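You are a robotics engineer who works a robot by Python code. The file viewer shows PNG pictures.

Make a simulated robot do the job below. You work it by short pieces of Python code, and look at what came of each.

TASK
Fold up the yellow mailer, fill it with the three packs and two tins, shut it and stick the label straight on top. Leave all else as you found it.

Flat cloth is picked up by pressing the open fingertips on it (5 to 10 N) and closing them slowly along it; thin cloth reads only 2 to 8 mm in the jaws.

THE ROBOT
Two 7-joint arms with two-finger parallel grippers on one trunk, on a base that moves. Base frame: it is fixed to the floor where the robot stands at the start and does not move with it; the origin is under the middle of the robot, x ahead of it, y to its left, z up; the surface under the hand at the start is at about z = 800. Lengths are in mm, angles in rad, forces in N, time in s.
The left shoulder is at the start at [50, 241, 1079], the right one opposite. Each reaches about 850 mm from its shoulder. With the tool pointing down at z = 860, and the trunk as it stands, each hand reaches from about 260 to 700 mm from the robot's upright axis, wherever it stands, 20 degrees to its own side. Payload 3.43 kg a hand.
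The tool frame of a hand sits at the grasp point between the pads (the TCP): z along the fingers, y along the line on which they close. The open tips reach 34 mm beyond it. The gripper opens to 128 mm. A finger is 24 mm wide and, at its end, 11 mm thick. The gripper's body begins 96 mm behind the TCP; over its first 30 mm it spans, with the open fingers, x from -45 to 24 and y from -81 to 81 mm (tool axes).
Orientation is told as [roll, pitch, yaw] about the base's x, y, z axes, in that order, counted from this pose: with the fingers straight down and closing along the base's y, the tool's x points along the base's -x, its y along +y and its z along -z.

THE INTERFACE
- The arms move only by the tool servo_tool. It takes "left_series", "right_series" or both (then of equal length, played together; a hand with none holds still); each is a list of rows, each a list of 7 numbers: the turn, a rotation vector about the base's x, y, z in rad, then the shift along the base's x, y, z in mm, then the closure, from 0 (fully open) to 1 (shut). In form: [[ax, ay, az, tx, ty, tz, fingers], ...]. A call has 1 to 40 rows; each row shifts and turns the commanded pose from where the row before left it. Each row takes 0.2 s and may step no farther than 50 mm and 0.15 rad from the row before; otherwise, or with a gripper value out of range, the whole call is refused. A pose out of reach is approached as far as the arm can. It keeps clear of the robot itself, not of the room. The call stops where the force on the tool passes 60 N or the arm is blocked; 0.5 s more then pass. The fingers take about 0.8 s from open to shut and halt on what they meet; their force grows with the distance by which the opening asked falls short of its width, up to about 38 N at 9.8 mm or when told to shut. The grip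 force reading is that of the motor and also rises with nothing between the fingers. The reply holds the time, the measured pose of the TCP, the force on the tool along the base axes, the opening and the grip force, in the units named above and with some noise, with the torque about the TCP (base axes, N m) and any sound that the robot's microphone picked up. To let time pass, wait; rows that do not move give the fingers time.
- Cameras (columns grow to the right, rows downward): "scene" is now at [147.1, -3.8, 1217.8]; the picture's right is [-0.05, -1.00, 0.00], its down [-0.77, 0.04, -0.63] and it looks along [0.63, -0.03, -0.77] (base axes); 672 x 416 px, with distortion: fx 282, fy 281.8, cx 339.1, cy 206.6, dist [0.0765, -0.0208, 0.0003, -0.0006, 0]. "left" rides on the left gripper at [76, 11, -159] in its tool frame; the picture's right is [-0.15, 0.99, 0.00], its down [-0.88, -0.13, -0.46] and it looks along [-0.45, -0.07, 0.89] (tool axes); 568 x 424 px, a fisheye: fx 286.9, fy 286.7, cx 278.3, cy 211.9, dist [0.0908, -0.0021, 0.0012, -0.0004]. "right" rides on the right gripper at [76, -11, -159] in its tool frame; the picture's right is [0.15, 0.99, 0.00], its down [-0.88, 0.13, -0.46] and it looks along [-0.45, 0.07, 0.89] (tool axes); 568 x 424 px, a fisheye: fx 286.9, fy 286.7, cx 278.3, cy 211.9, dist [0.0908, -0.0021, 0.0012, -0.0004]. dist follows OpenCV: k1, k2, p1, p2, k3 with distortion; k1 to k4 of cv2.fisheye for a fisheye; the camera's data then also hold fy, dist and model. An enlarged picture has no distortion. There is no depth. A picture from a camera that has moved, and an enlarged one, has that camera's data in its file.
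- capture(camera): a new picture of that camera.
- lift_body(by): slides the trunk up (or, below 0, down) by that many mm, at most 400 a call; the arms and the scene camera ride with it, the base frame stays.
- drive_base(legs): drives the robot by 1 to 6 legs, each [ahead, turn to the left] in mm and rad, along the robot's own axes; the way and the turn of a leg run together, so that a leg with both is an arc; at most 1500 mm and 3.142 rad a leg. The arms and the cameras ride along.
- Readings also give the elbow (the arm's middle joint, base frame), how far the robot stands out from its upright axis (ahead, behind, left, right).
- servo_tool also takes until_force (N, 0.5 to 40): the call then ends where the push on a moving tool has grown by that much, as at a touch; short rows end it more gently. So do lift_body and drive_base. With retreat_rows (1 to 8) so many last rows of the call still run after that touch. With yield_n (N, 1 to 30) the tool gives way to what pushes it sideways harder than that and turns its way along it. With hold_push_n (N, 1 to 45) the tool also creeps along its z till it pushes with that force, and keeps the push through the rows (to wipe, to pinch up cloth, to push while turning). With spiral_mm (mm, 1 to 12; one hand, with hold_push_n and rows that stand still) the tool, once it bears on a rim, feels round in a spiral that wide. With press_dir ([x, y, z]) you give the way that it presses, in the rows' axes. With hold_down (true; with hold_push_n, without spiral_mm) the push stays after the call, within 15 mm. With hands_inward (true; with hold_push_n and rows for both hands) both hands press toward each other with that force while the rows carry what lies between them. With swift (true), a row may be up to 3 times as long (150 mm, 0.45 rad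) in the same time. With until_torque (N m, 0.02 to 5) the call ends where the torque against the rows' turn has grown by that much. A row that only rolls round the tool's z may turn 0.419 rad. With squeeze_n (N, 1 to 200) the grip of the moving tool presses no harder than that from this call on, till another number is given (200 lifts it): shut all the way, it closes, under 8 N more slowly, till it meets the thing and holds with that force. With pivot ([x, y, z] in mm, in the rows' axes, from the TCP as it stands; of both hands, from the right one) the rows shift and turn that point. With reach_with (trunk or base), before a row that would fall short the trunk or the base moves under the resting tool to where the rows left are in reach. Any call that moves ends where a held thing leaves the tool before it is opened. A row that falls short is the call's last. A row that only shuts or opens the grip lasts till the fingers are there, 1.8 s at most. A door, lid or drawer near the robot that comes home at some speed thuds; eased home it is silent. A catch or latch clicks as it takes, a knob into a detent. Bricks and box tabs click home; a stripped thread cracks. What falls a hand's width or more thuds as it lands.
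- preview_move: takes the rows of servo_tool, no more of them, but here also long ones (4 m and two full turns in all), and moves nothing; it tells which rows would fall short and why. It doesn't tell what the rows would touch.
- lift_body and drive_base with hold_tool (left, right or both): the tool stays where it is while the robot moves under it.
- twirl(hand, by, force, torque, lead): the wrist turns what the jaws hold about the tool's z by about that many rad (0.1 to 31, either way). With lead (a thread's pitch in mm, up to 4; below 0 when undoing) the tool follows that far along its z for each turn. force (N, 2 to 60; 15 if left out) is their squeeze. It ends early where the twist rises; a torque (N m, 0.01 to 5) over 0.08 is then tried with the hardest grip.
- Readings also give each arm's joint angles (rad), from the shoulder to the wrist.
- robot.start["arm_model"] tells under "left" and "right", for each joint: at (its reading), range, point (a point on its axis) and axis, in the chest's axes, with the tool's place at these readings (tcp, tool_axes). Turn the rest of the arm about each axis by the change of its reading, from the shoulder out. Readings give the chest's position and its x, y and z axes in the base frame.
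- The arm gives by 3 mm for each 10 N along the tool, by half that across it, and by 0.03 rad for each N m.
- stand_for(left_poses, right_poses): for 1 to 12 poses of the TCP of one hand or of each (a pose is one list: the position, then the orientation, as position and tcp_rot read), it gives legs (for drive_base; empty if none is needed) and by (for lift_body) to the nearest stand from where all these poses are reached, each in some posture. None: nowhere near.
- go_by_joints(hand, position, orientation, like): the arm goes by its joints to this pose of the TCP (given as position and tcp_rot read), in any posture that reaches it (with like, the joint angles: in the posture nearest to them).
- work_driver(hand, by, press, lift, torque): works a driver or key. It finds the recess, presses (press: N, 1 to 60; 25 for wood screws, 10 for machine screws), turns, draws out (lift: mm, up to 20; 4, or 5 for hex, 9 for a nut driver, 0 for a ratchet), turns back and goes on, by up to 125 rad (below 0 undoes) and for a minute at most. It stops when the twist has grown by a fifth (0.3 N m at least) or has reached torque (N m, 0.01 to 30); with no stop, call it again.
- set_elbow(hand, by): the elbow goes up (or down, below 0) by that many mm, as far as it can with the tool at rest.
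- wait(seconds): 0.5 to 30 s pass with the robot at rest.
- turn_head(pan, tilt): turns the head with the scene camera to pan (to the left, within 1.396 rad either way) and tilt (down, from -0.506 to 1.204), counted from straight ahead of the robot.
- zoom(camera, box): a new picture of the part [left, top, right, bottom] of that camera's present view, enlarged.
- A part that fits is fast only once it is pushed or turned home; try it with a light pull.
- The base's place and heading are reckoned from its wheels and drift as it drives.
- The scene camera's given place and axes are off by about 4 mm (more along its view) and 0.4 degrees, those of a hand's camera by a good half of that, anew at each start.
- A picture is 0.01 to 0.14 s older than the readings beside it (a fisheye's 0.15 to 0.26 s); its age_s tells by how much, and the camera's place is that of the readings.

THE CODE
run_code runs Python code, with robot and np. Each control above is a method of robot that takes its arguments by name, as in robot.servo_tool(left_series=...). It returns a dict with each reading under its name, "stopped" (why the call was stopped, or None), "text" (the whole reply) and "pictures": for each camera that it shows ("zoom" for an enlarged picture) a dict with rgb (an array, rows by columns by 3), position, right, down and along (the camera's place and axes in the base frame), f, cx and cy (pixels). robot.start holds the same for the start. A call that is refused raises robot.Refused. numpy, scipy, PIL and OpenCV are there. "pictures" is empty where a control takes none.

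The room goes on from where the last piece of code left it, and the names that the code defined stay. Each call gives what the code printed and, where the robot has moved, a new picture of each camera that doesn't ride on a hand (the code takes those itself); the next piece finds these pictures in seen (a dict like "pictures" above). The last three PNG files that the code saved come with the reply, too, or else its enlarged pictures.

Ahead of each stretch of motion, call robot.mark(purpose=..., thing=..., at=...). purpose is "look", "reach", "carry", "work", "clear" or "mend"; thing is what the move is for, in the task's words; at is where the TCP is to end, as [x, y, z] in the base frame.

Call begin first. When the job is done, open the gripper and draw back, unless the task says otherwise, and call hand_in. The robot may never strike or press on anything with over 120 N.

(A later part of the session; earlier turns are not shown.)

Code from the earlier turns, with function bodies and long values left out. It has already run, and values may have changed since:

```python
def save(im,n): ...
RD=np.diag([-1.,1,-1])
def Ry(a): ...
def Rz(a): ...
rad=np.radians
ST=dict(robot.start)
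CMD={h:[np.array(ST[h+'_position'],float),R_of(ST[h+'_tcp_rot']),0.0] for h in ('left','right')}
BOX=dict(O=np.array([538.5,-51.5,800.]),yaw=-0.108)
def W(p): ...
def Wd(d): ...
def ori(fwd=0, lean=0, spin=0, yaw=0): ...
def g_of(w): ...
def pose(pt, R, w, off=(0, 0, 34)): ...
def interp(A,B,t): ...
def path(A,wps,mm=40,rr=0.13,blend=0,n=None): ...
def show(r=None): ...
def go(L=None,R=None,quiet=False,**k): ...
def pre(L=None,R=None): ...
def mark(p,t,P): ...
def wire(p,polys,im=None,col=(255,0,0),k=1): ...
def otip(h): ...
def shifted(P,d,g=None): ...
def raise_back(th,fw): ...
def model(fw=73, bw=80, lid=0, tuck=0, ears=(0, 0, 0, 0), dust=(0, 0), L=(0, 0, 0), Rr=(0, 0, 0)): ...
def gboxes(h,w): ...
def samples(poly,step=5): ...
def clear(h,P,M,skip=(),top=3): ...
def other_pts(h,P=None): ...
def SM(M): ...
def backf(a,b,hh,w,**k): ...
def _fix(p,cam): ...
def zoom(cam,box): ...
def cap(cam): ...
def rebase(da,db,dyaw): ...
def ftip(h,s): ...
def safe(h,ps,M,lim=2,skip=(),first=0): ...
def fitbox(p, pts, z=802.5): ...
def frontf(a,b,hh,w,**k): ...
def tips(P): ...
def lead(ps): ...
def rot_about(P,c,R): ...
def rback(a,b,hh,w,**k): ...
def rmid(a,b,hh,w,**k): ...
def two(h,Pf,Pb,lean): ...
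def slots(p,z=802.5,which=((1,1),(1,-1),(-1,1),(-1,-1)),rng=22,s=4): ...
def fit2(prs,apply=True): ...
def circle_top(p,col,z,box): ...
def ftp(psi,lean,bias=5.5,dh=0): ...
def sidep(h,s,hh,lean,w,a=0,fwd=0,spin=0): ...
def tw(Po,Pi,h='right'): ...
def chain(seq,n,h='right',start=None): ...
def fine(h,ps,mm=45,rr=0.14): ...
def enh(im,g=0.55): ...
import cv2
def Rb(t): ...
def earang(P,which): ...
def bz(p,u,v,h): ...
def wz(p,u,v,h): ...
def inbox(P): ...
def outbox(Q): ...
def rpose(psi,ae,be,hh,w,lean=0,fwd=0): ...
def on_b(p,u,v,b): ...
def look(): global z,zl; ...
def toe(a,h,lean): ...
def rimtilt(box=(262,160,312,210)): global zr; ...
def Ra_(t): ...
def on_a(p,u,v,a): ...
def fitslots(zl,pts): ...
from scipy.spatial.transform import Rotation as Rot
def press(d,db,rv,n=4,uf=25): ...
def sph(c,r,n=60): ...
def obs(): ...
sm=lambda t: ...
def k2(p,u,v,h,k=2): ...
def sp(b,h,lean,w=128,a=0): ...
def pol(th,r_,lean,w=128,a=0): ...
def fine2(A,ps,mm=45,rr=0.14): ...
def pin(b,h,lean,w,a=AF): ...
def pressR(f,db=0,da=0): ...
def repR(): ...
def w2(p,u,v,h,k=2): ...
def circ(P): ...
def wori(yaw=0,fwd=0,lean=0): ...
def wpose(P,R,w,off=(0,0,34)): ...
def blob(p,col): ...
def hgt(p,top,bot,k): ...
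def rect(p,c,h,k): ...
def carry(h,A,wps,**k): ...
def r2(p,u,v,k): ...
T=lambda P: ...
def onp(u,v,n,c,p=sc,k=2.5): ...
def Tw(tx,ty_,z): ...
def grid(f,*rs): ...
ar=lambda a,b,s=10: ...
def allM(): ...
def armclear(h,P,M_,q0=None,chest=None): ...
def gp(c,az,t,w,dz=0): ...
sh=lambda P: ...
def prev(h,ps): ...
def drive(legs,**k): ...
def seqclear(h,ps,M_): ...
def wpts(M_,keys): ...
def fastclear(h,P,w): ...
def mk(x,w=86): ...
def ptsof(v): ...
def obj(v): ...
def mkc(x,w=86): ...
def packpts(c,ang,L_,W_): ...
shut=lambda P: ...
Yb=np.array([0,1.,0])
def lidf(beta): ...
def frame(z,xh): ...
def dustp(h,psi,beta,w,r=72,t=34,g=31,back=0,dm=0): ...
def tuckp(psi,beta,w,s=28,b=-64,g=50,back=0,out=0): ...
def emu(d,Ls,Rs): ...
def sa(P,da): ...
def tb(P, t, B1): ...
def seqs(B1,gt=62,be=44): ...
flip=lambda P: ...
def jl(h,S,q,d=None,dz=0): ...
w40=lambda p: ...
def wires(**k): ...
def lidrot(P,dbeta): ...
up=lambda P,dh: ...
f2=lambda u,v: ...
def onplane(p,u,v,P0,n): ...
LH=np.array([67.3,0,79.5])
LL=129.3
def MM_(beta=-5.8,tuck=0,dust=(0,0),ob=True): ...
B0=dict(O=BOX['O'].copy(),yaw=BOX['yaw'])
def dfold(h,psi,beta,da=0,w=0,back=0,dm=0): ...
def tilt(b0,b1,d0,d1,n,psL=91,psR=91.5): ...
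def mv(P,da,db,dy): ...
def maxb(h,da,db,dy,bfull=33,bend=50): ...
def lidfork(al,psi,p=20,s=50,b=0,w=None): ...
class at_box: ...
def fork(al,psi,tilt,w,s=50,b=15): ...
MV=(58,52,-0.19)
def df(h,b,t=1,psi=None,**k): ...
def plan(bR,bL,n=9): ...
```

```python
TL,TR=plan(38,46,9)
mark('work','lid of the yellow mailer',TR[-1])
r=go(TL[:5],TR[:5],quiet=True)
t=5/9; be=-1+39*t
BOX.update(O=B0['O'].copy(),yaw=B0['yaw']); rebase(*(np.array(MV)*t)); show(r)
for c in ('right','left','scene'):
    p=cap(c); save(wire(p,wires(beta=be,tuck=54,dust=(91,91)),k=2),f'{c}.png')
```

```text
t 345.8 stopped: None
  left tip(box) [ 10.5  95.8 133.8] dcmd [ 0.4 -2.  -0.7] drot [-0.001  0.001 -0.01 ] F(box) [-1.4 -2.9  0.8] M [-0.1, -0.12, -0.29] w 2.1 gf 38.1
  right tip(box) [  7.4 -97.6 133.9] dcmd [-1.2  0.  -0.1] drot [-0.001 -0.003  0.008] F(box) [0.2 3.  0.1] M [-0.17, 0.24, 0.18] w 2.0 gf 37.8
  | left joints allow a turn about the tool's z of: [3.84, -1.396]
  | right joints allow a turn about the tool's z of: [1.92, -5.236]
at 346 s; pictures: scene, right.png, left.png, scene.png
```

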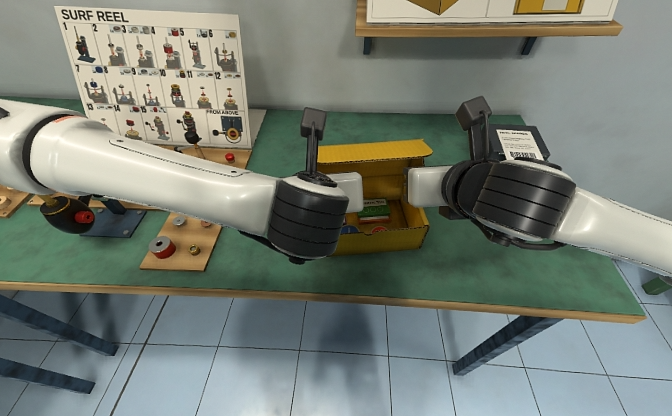

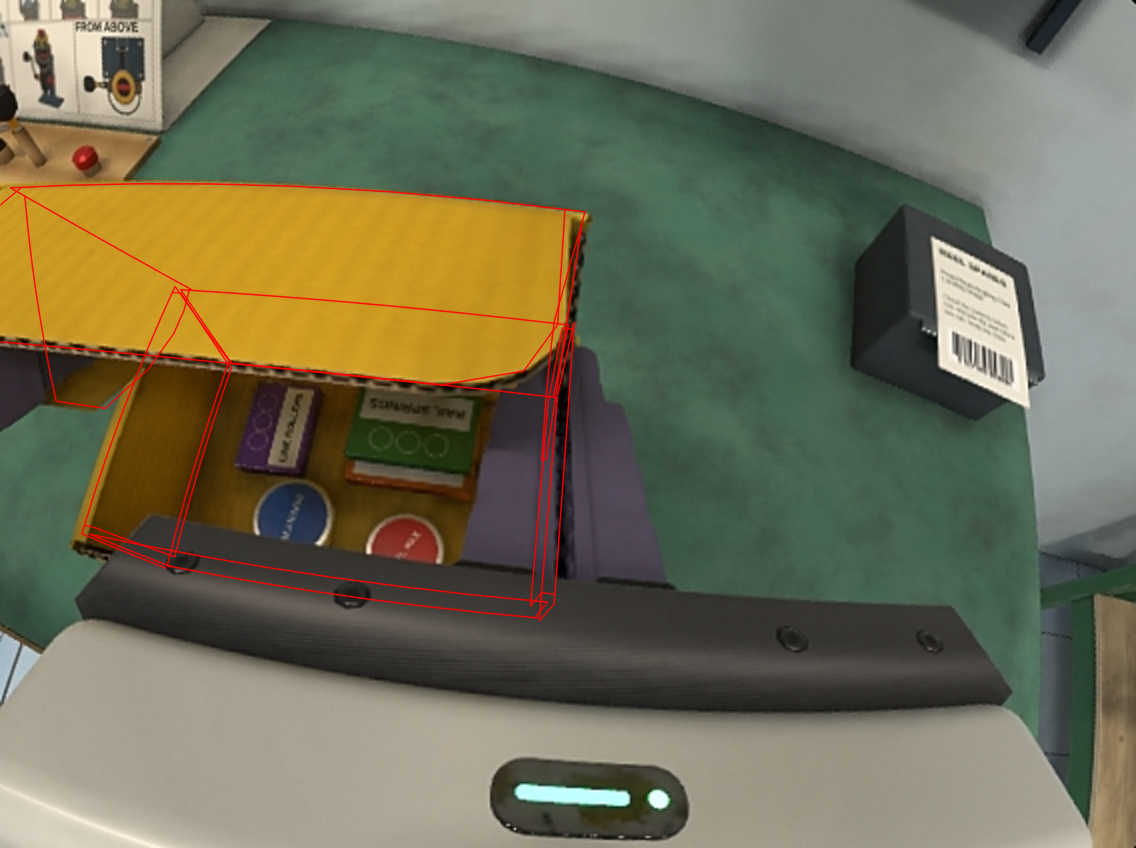

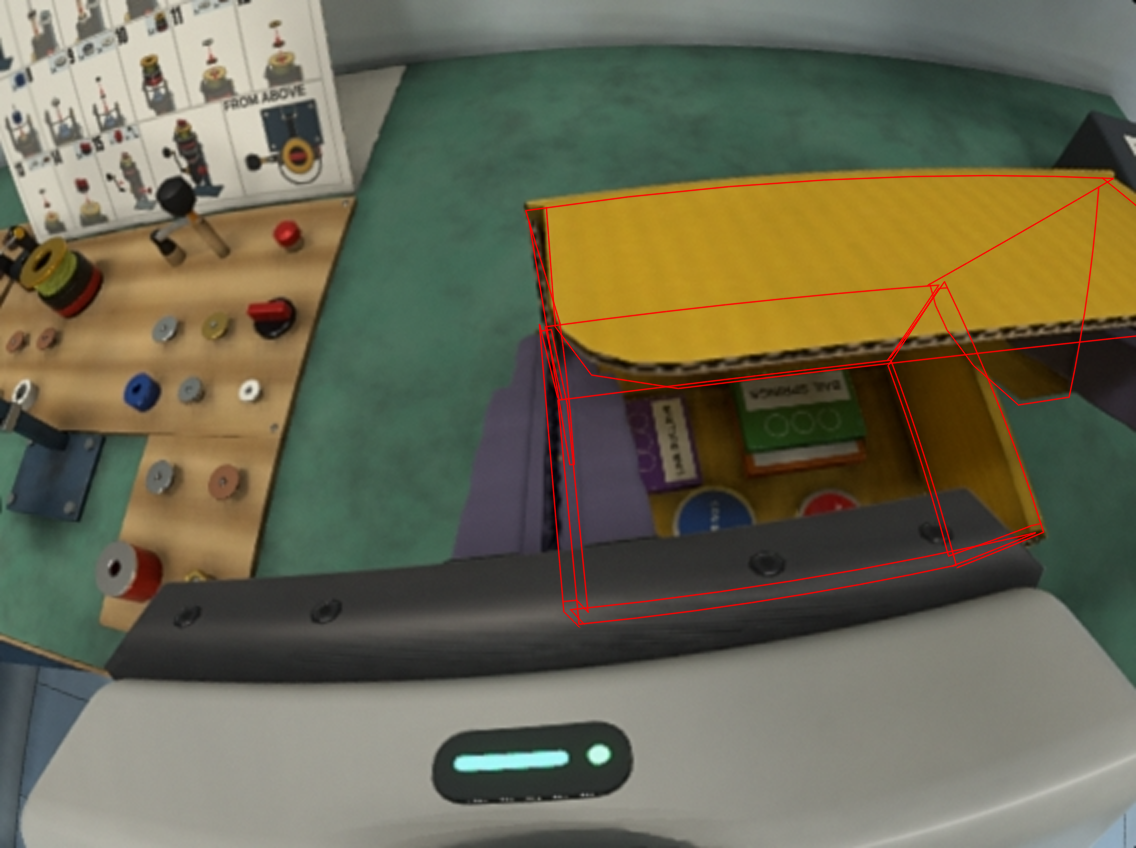

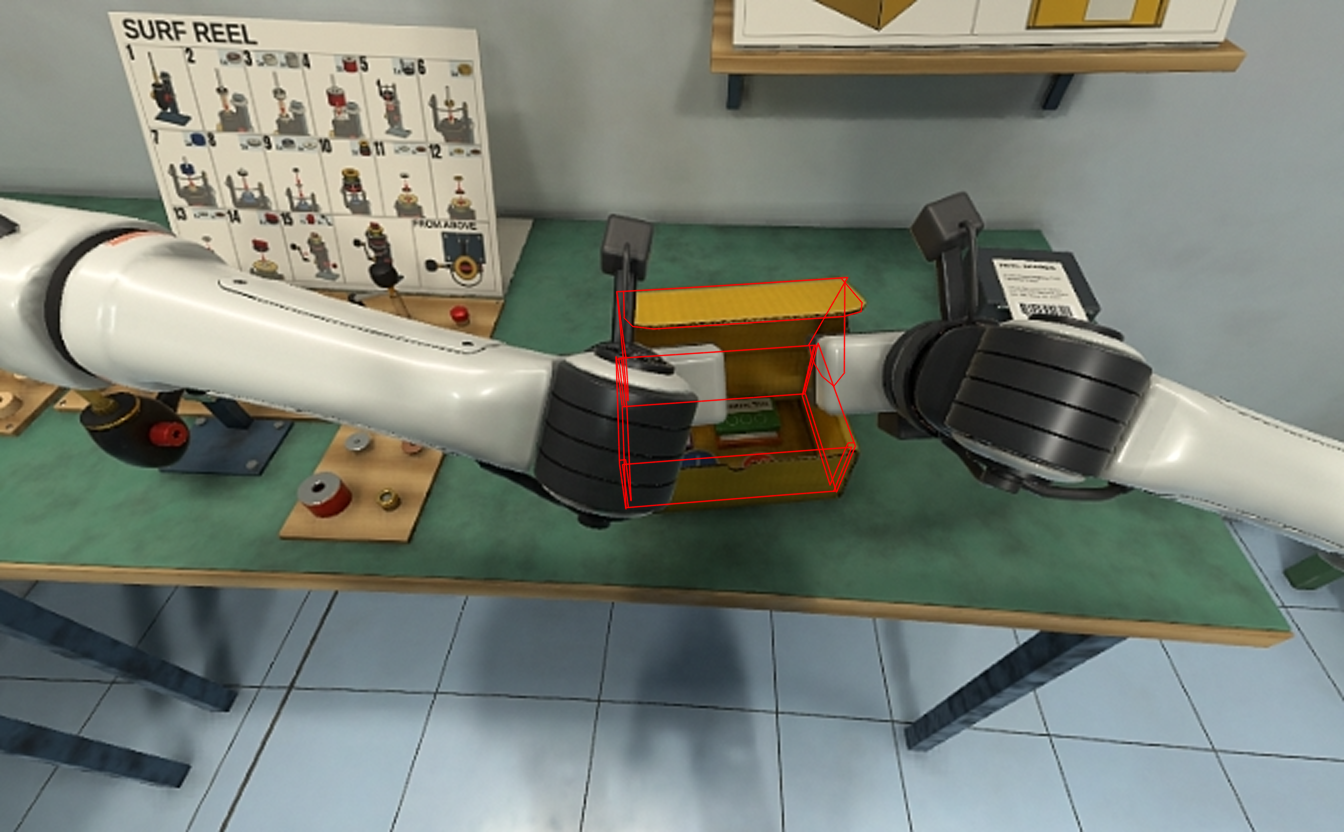

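```python
Za=zoom('left',(450,140,560,250)); Zb=zoom('right',(10,140,120,250))
save(np.hstack([enh(Zb['rgb']),enh(Za['rgb'])]),'a.png')
```

```text
at 346 s; pictures: a.png
```

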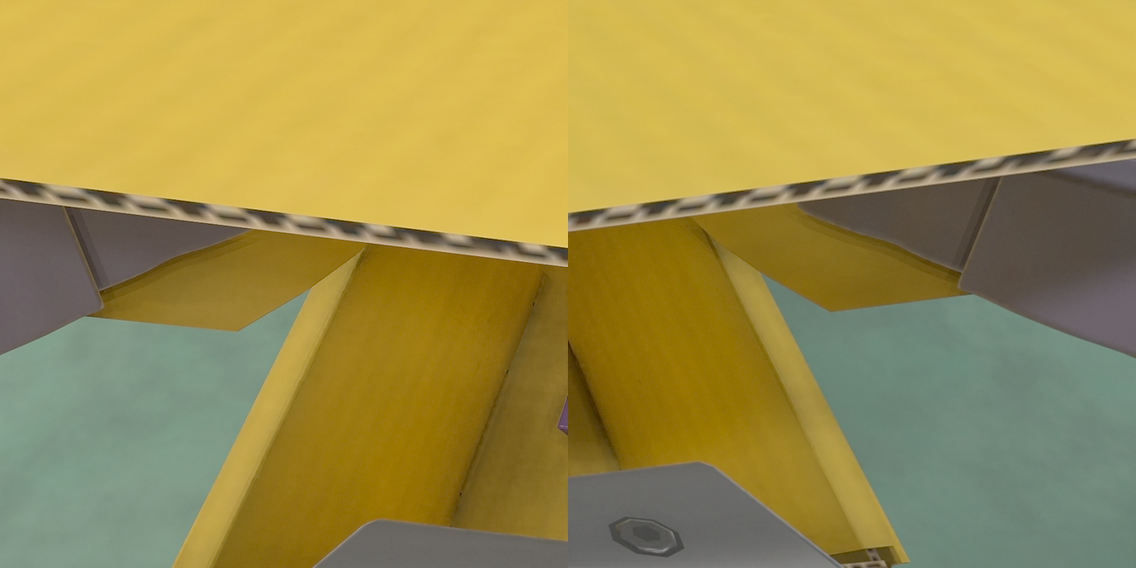

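```python
pre(TL[5:],TR[5:])
r=go(TL[5:],TR[5:],quiet=True)
BOX.update(O=B0['O'].copy(),yaw=B0['yaw']); rebase(*MV); show(r)
for c in ('right','left'):
    p=cap(c); save(wire(p,wires(beta=38,tuck=54,dust=(91,91)),k=2),f'{c}.png')
Za=zoom('left',(450,140,560,250)); Zb=zoom('right',(10,140,120,250))
save(np.hstack([enh(Zb['rgb']),enh(Za['rgb'])]),'a.png')
print(ST['left_joint angles'],ST['right_joint angles'],ST['chest position'])
```

```text
every row is in reach
t 347.6 stopped: None
  left tip(box) [ -4.6  94.8 115.5] dcmd [-0.8 -2.9  0.6] drot [ 0.006  0.001 -0.012] F(box) [-1.  -3.9  1.1] M [0.07, 0.02, -0.25] w 2.1 gf 38.0
  right tip(box) [ -3.7 -98.8 115.6] dcmd [ 1.3 -1.2  1.5] drot [-0.004 -0.005  0.005] F(box) [0.  3.4 0.7] M [-0.04, 0.15, 0.23] w 2.0 gf 38.4
  | left joints allow a turn about the tool's z of: [5.76, -0.524]
  | right joints allow a turn about the tool's z of: [0.349, -5.585]
[1.763, 0.175, -2.307, 2.164, -2.869, 1.627, 2.346] [1.918, 0.216, -2.543, 2.299, -2.866, 1.616, 2.588] [82.7, 2.6, 1159.0]
at 348 s; pictures: scene, right.png, left.png, a.png
```

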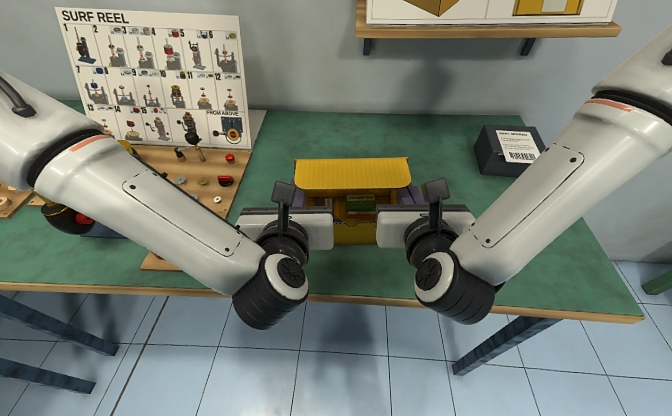

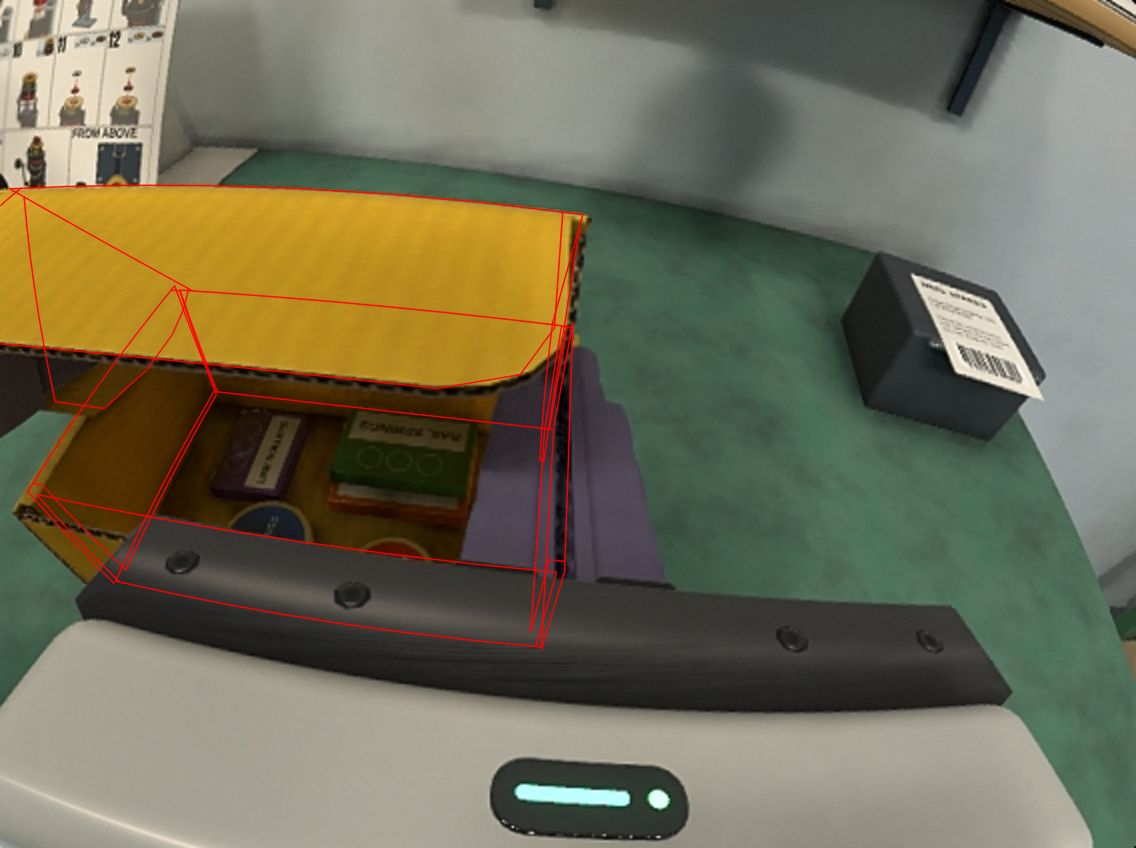

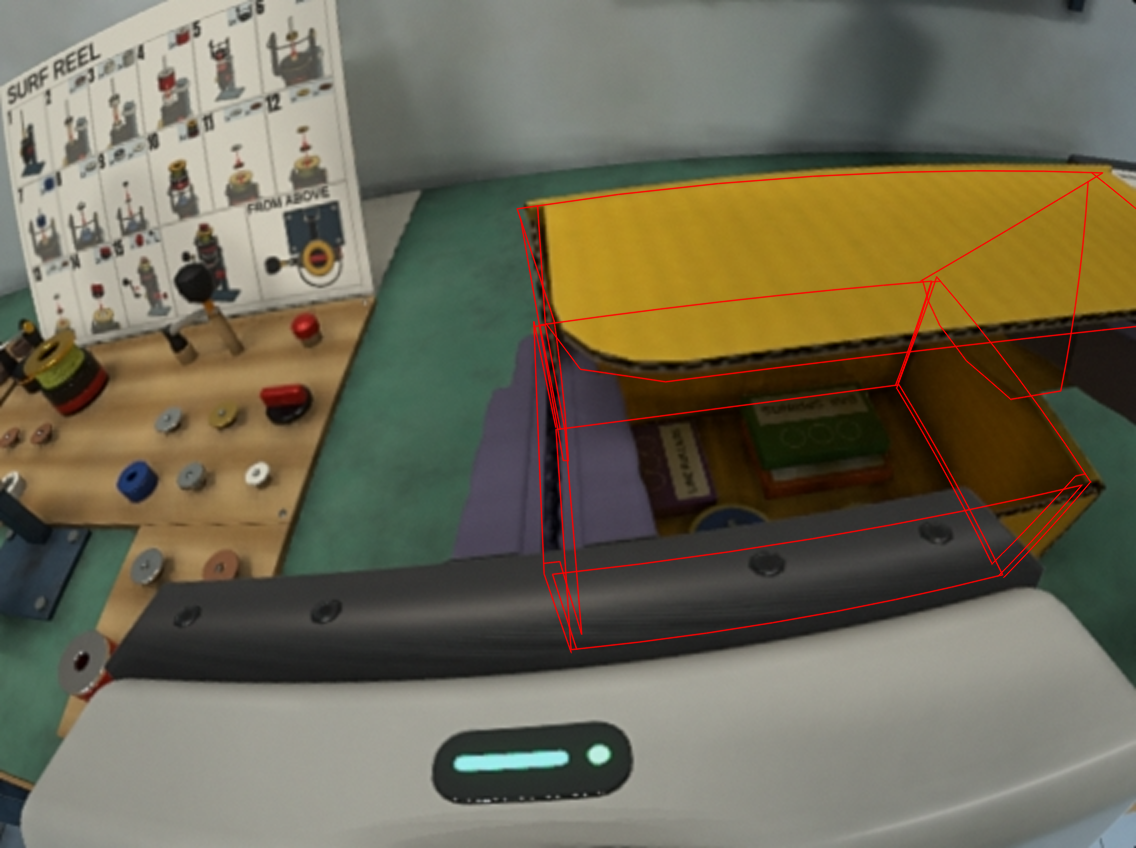

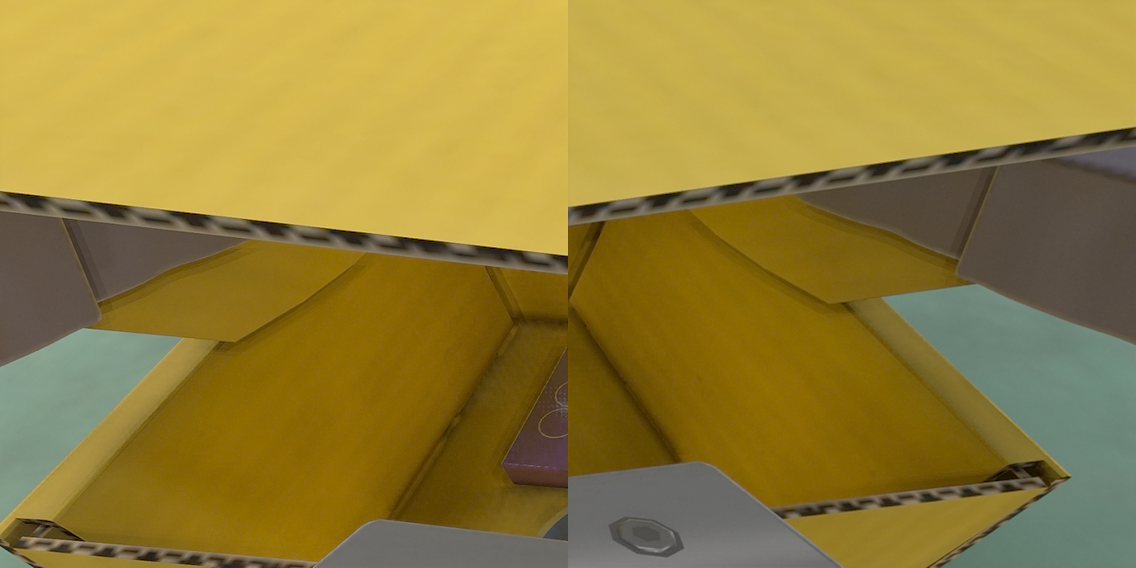

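```python
def turn_tip(P,rv_box):
    t=P[0]+P[1]@[0,0,34]; return rot_about(P,t,Rot.from_rotvec(Wd(rv_box)).as_matrix())
M=MM_(beta=38,tuck=54,dust=(90,90)); M['oth']=other_pts('left')
a1=df('right',38,w=14); a2=turn_tip(df('right',38,w=16,back=20),(0,0.01,0)); a3=turn_tip(df('right',38,w=16,back=38,dm=4),(0,0.03,0)); a4=turn_tip(df('right',38,w=18,back=46,dm=42),(0,0.08,0))
for fl in (True,False):
    H=shifted(fork(50,54,14,62),(0,0,50)); H=flip(H) if fl else H
    V=interp(a4,H,0.45); V=pose((-50,-135,215),V[1],40)
    rest=path(a4,[V,H],mm=40,rr=0.14,blend=40)
    Rs=[a1,a2,a3,a4]+rest
    print(fl,len(Rs),[clear('right',P,M,top=1)[0] for P in Rs])
    F=[fork(*k) for k in ((52,54,14,62),(46,75,17,60),(40,95,22,57),(36,107,25,55),(27,105,28,54))]; F=[flip(P) if fl else P for P in F]
    pre(None,Rs+F)
for bL in (44,47,50):
    Ls=[df('left',b) for b in np.linspace(38,bL,4)[1:]]+[df('left',bL,w=14)]+[df('left',bL,w=16,back=k) for k in (20,38)]+[df('left',bL,w=16,back=46,dm=42)]
    print(bL,end=' '); pre(Ls)
```

```text
True 17 [(6, 'd-1', 'tip-'), (7, 'd-1', 'tip-'), (10, 'd-1', 'tip-'), (28, 'd-1', 'tip-'), (21, 'tuck', 'fin-'), (16, 'tuck', 'fin-'), (16, 'tuck', 'tip-'), (17, 'tuck', 'tip-'), (23, 'tuck', 'tip-'), (31, 'tuck', 'tip-'), (34, 'tuck', 'tip+'), (27, 'tuck', 'tip+'), (26, 'tuck', 'tip+'), (29, 'tuck', 'tip+'), (34, 'tuck', 'tip+'), (39, 'tuck', 'tip+'), (44, 'tuck', 'tip+')]
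right hand would fall short: row 5 (row 5: joint 3, 4, 5 at its end (1 is at the shoulder); short by 17.0 mm and 0.122 rad; another posture of the arm reaches the last pose; with reach_with the robot looks for a place from which the rows are in reach)
False 17 [(6, 'd-1', 'tip-'), (7, 'd-1', 'tip-'), (10, 'd-1', 'tip-'), (28, 'd-1', 'tip-'), (24, 'tuck', 'fin-'), (21, 'tuck', 'tip-'), (16, 'tuck', 'tip-'), (16, 'tuck', 'tip-'), (18, 'tuck', 'tip-'), (21, 'tuck', 'tip-'), (21, 'tuck', 'tip-'), (23, 'tuck', 'tip-'), (26, 'tuck', 'tip-'), (29, 'tuck', 'tip-'), (34, 'tuck', 'tip-'), (39, 'tuck', 'tip-'), (44, 'tuck', 'tip-')]
right hand would fall short: row 5, 6, 7, 8, 9 (row 5: joint 3, 4, 5 at its end (1 is at the shoulder); short by 17.0 mm and 0.14 rad; another posture of the arm reaches the last pose; with reach_with the robot looks for a place from which the rows are in reach)
44 left hand would fall short: row 7 (row 7: joint 3, 5 at its end (1 is at the shoulder); short by 7.0 mm and 0.0 rad; another posture of the arm reaches the last pose; with reach_with the robot looks for a place from which the rows are in reach)
47 left hand would fall short: row 7 (row 7: joint 3, 5 at its end (1 is at the shoulder); short by 23.0 mm and 0.0 rad; another posture of the arm reaches the last pose; with reach_with the robot looks for a place from which the rows are in reach)
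50 left hand would fall short: row 3, 7 (row 3: joint 3, 5 at its end (1 is at the shoulder); short by 4.0 mm and 0.035 rad; another posture of the arm reaches the last pose; with reach_with the robot looks for a place from which the rows are in reach)
at 348 s; pictures: scene
```

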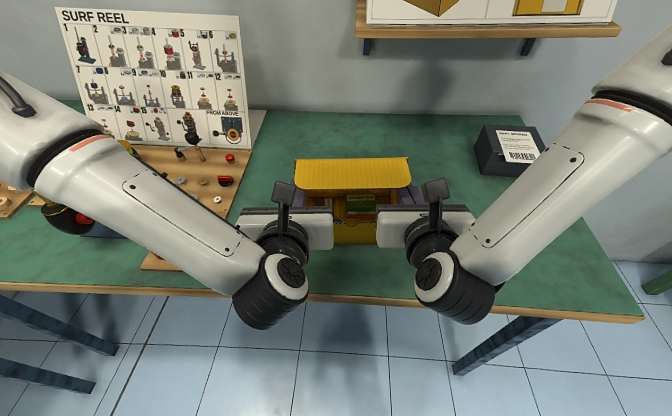

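```python
def swing(P,rv_box,d=(0,0,0),w=None):
    c=P[0]+P[1]@[0,0,-236]; Q=rot_about(P,c,Rot.from_rotvec(Wd(rv_box)).as_matrix()); return [Q[0]+Wd(d),Q[1],Q[2] if w is None else g_of(w)]
a4=swing(df('right',38,w=16,back=42,dm=4),(0,0.04,-0.135),(0,-4,12))
print(tips(a4))
for fl in (True,False):
  for vt,vf in (((0,-165,190),0.4),((10,-160,205),0.55)):
    H=shifted(fork(50,54,14,62),(0,0,50)); H=flip(H) if fl else H
    V=interp(a4,H,vf); V=pose(vt,V[1],40)
    rest=path(a4,[V,H],mm=40,rr=0.14,blend=50)
    Rs=[a1,a2,a3,a4]+rest
    print(fl,vt,len(Rs),[clear('right',P,M,top=1)[0][0] for P in Rs])
    F=[fork(*k) for k in ((52,54,14,62),(46,75,17,60),(40,95,22,57),(36,107,25,55),(27,105,28,54))]; F=[flip(P) if fl else P for P in F]
    pre(None,Rs+F)
for bL in (44,47,48.5):
    Ls=[df('left',b) for b in np.linspace(38,bL,4)[1:]]+[df('left',bL,w=14)]+[df('left',bL,w=16,back=k) for k in (20,38)]+[swing(df('left',bL,w=16,back=42,dm=4),(0,0.04,0.135),(0,4,12))]
    print(bL,end=' '); pre(Ls)
```

```text
[[-50.0, -131.0, 131.0], [-52.0, -147.0, 131.0]]
True (0, -165, 190) 16 [6, 7, 10, 28, 19, 15, 21, 24, 26, 26, 25, 11, 18, 26, 35, 44]
right hand would fall short: row 20, 21 (row 20: joint 3, 7 at its end (1 is at the shoulder); short by 4.0 mm and 0.017 rad; another posture of the arm reaches the last pose; with reach_with the robot looks for a place from which the rows are in reach)
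True (10, -160, 205) 16 [6, 7, 10, 28, 18, 14, 17, 25, 31, 39, 40, 28, 21, 28, 36, 44]
right hand would fall short: row 20, 21 (row 20: joint 3, 7 at its end (1 is at the shoulder); short by 4.0 mm and 0.017 rad; another posture of the arm reaches the last pose; with reach_with the robot looks for a place from which the rows are in reach)
False (0, -165, 190) 18 [6, 7, 10, 28, 23, 22, 27, 27, 23, 16, 12, 5, 7, 14, 20, 27, 36, 44]
every row is in reach
False (10, -160, 205) 18 [6, 7, 10, 28, 22, 19, 22, 24, 24, 23, 22, 19, 19, 17, 23, 29, 36, 44]
every row is in reach
44 every row is in reach
47 every row is in reach
48.5 every row is in reach
at 348 s; pictures: scene
```

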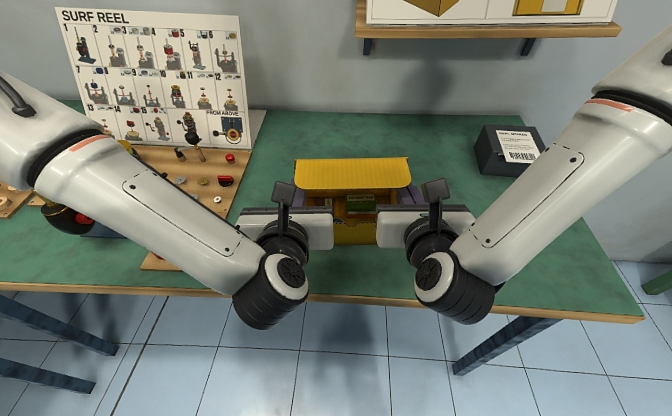

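```python
H=shifted(fork(50,54,14,62),(0,0,62))
V=pose((10,-165,210),interp(a4,H,0.5)[1],40)
Rs=[a1,a2,a3,a4]+path(a4,[V,H],mm=40,rr=0.14,blend=50)
bL=47
l4=swing(df('left',bL,w=16,back=42,dm=4),(0,0.04,0.135),(0,4,12))
S0=pose((100,25,38),ori(-2,-45,180),0)
LV1=pose((25,172,125),interp(l4,S0,0.45)[1],8); LV2=pose((112,135,85),interp(l4,S0,0.88)[1],0)
Ls=[CMD['left']]*4+[df('left',b) for b in np.linspace(38,bL,3)[1:]]+[df('left',bL,w=14)]+[df('left',bL,w=16,back=k) for k in (20,38)]+[l4]+path(l4,[LV1,LV2,S0],mm=40,rr=0.14,blend=40)
n=max(len(Ls),len(Rs)); Ls+=[Ls[-1]]*(n-len(Ls)); Rs+=[Rs[-1]]*(n-len(Rs)); print(n)
for be in (47,30):
    M=MM_(beta=be,tuck=54,dust=(90,90)); print(be,[clear('left',P,M,top=1)[0] for P in Ls[8:]])
print([clear('left',a,{'oth':other_pts('right',b)},top=1)[0][0] for a,b in zip(Ls,Rs)])
pre(Ls,Rs)
seqclear('left',Ls[9::3]+[Ls[-1]],obs())
```

```text
23
47 [(11, 'd1', 'tip+'), (25, 'i1', 'tip+'), (29, 'tuck', 'fin+'), (37, 'd1', 'tip+'), (43, 'd1', 'tip+'), (49, 'd1', 'fin+'), (52, 'd1', 'tip+'), (51, 'd1', 'tip+'), (47, 'i1', 'tip+'), (39, 'i1', 'tip+'), (32, 'o1', 'tip+'), (28, 'o1', 'tip+'), (27, 'b', 'tip+'), (24, 'b', 'fin-'), (21, 'b', 'tip+')]
30 [(11, 'd1', 'tip+'), (25, 'i1', 'tip+'), (31, 'i1', 'tip+'), (37, 'd1', 'tip+'), (43, 'd1', 'tip+'), (45, 'tuck', 'rail'), (46, 'tuck', 'rail'), (51, 'd1', 'tip+'), (47, 'd1', 'tip+'), (39, 'i1', 'tip+'), (32, 'o1', 'tip+'), (28, 'o1', 'tip+'), (27, 'b', 'tip+'), (24, 'b', 'fin-'), (21, 'b', 'tip+')]
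[22, 22, 26, 43, 58, 76, 96, 116, 138, 167, 172, 173, 170, 168, 150, 141, 132, 116, 123, 129, 122, 107, 96]
left hand would fall short: row 23 (row 23: the arm is stretched; short by 6.0 mm and 0.017 rad; the last pose is in reach with the trunk moved by -50.0 mm; with reach_with the robot looks for a place from which the rows are in reach)
  [561. 100. 914.] e 0.0 [ 1.7   0.04 -2.43  2.26 -2.82  1.99  2.6 ] el [ 442.  244. 1185.] [(242, 'board'), (266, 'nut')] [(138, 'board', 'tip-')]
  [609. 116. 919.] e 0.0 [ 2.03  0.47 -2.44  2.31 -2.83  1.19  2.44] el [ 393.  372. 1269.] [(230, 'board'), (245, 'nut')] [(129, 'board', 'tip-')]
  [655. 119. 916.] e 0.0 [ 2.2   0.6  -2.55  1.98 -2.31  0.36  1.96] el [ 355.  408. 1300.] [(228, 'reel'), (237, 'nut')] [(113, 'parts', 'tip-')]
  [705.  96. 894.] e 0.1 [ 1.7   0.64 -1.96  1.33 -0.94  0.74  0.38] el [ 392.  413. 1184.] [(172, 'reel'), (207, 'parts')] [(102, 'parts', 'rail')]
  [716.  12. 853.] e 0.0 [ 1.44  0.2  -1.75  0.56 -0.69  1.17  0.06] el [ 437.  287. 1114.] [(143, 'parts'), (170, 'poster')] [(70, 'parts', 'rail')]
  [710. -23. 838.] e 1.2 [ 1.36 -0.05 -1.72  0.13 -0.66  1.34 -0.05] el [ 434.  207. 1093.] [(129, 'parts'), (154, 'poster')] [(78, 'parts', 'hous')]
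at 348 s; pictures: scene
```

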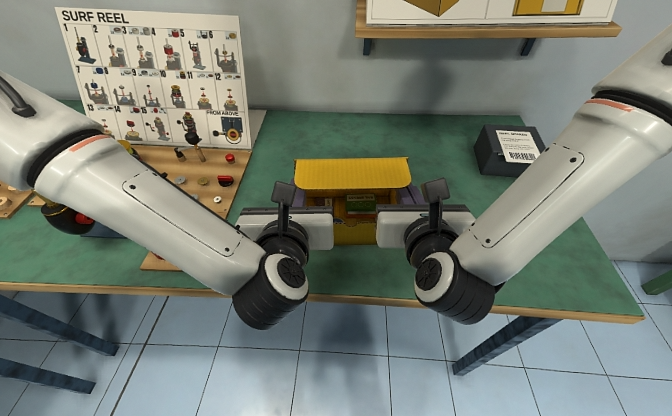

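```python
S0=pose((95,40,50),ori(-1,-43,180),0)
LV1=pose((25,170,125),interp(l4,S0,0.45)[1],8); LV2=pose((108,135,88),interp(l4,S0,0.88)[1],0)
Ls=Ls[:10]+path(l4,[LV1,LV2,S0],mm=40,rr=0.14,blend=40)
n=max(len(Ls),len(Rs)); Ls+=[Ls[-1]]*(n-len(Ls)); Rs+=[Rs[-1]]*(n-len(Rs)); print(n)
r=pre(Ls,Rs)
if 'every row' in r['text']:
    mark('clear','right dust flap of the yellow mailer',Rs[3])
    r=go(None,Rs[:4])
    p=cap('left'); Za=zoom('left',(450,140,560,250)); save(enh(Za['rgb']),'a.png')
```

```text
23
every row is in reach
t 349.5 stopped: None
  left tip(box) [ -3.7  98.5 115.2] dcmd [0.1 0.3 0.4] drot [0.008 0.005 0.001] F(box) [1.1 0.9 1.6] M [0.12, 0.06, 0.0] w 2.1 gf 37.2
  right tip(box) [ -53.3 -140.5  131.3] dcmd [-2.2 -1.7 -0.1] drot [ 0.001 -0.004 -0.002] F(box) [-0.4 -0.6 -0.2] M [-0.01, 0.01, 0.03] w 16.1 gf 0.1
  | right joints allow a turn about the tool's z of: [0.524, -5.76]
at 350 s; pictures: scene, a.png
```

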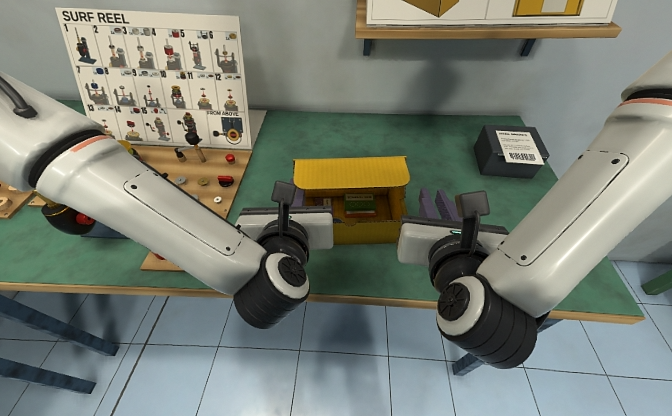

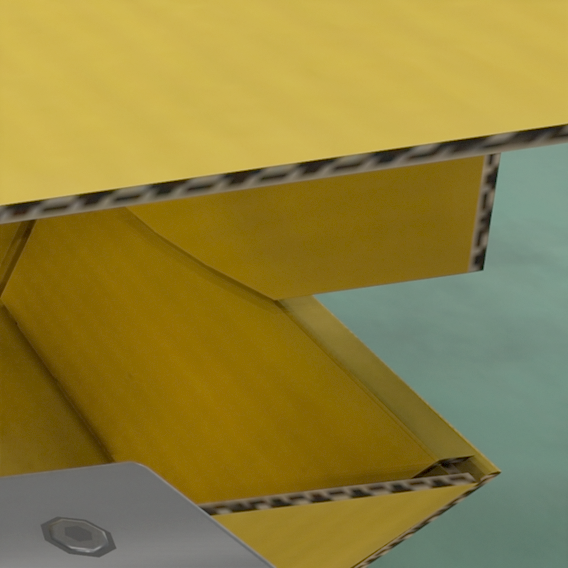

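```python
mark('work','lid of the yellow mailer',Ls[5])
r=go(Ls[4:6],Rs[4:6])
if max(abs(np.array(r['left_force'])))<12:
    mark('clear','left dust flap of the yellow mailer',Ls[9])
    r=go(Ls[6:10],Rs[6:10])
    for c in ('left','scene'):
        p=cap(c); save(wire(p,wires(beta=40,tuck=54,dust=(91,91)),k=2),f'{c}.png')
```

```text
t 350.5 stopped: None
  left tip(box) [ -7.9  98.9 103.5] dcmd [ 0.5  0.6 -0.2] drot [ 0.008 -0.006  0.003] F(box) [-1.2  0.5  2.6] M [0.0, -0.12, -0.05] w 2.1 gf 38.5
  right tip(box) [ -30.5 -145.   155.9] dcmd [ 2.  -0.   1.9] drot [-0.003 -0.     0.005] F(box) [-0.1 -0.   1.2] M [0.02, 0.03, -0.03] w 22.8 gf 0.0
  | left joints allow a turn about the tool's z of: [5.585, -0.349]
  | right joints allow a turn about the tool's z of: [1.222, -5.236]
t 352.0 stopped: None
  left tip(box) [-55.2 141.2 111.7] dcmd [-0.5  0.3 -1.9] drot [ 0.     0.004 -0.004] F(box) [0.4 0.5 0. ] M [-0.01, 0.03, 0.02] w 15.9 gf 0.2
  right tip(box) [  -1.9 -153.2  196.8] dcmd [-0.6  0.  -0.6] drot [ 0.002 -0.004  0.002] F(box) [ 0.3 -0.5 -0.1] M [0.02, -0.03, 0.02] w 36.0 gf 0.1
  | left joints allow a turn about the tool's z of: [5.76, -0.349]
  | right joints allow a turn about the tool's z of: [2.094, -4.189]
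at 352 s; pictures: scene, left.png, scene.png
```

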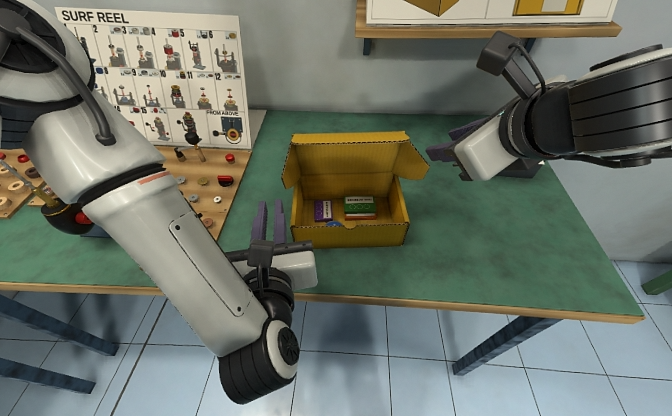

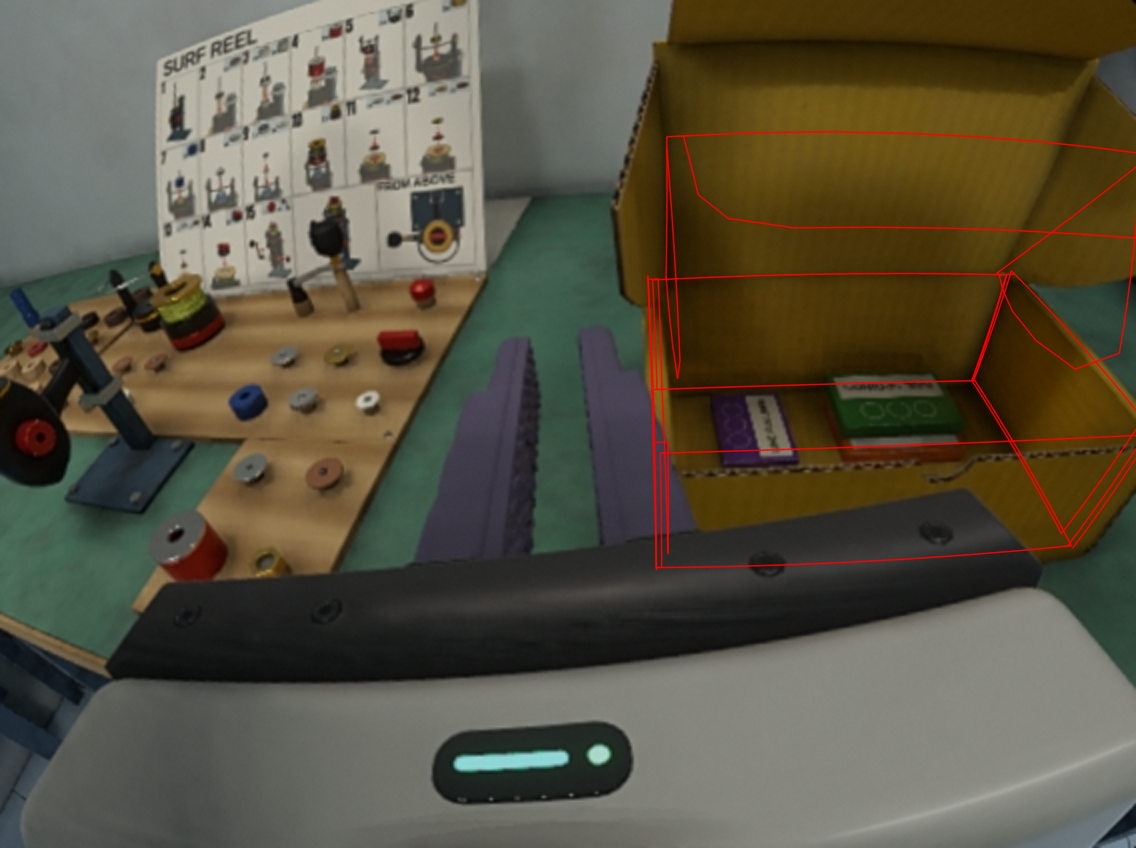

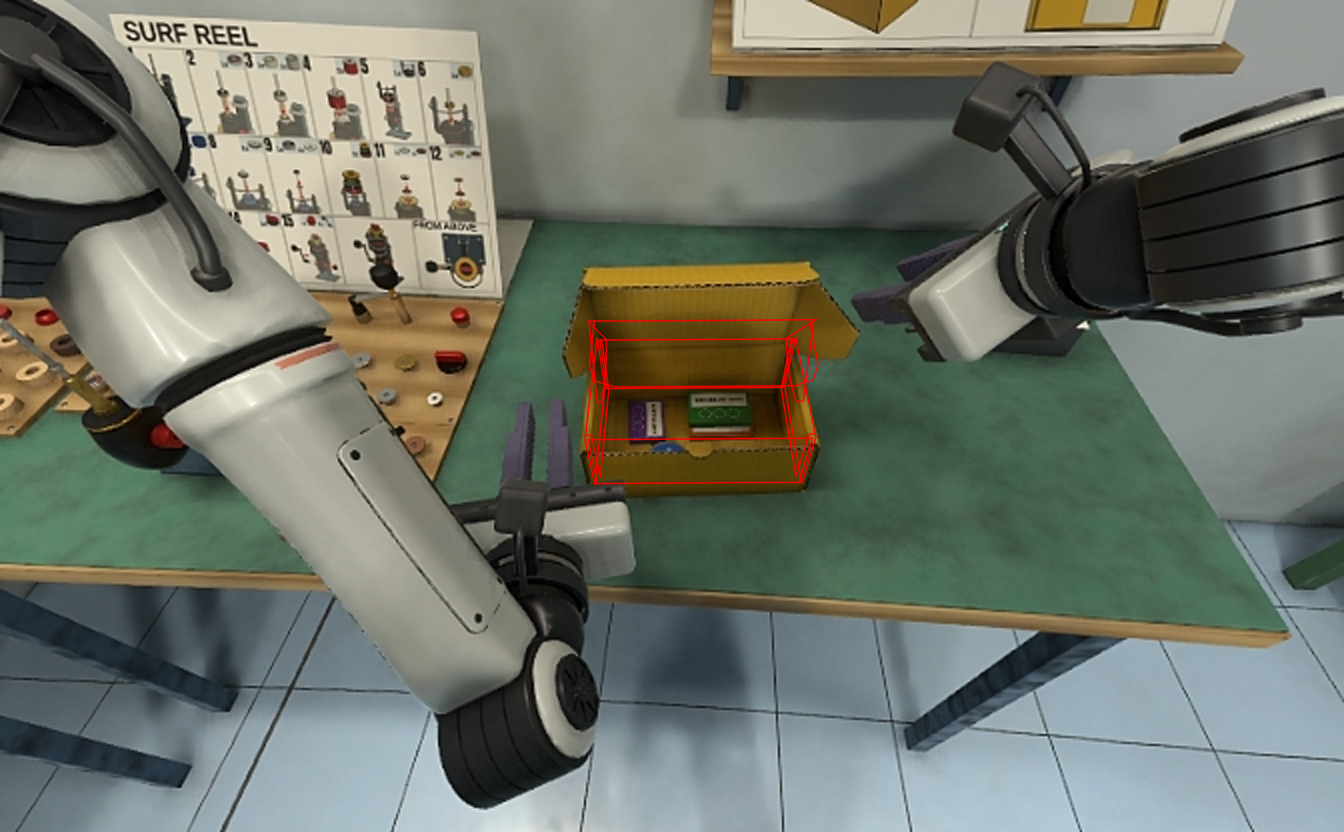

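```python
PS={c:cap(c) for c in ('scene','left','right')}
Z1=zoom('scene',(265,115,450,260))
save(cv2.resize(enh(Z1['rgb'],.7),None,fx=2,fy=2,interpolation=cv2.INTER_CUBIC),'a.png')
for c in ('left','right'): save(cv2.resize(enh(PS[c]['rgb'],.7),None,fx=2,fy=2,interpolation=cv2.INTER_CUBIC),f'{c}.png')
```

```text
at 352 s; pictures: a.png, left.png, right.png
```

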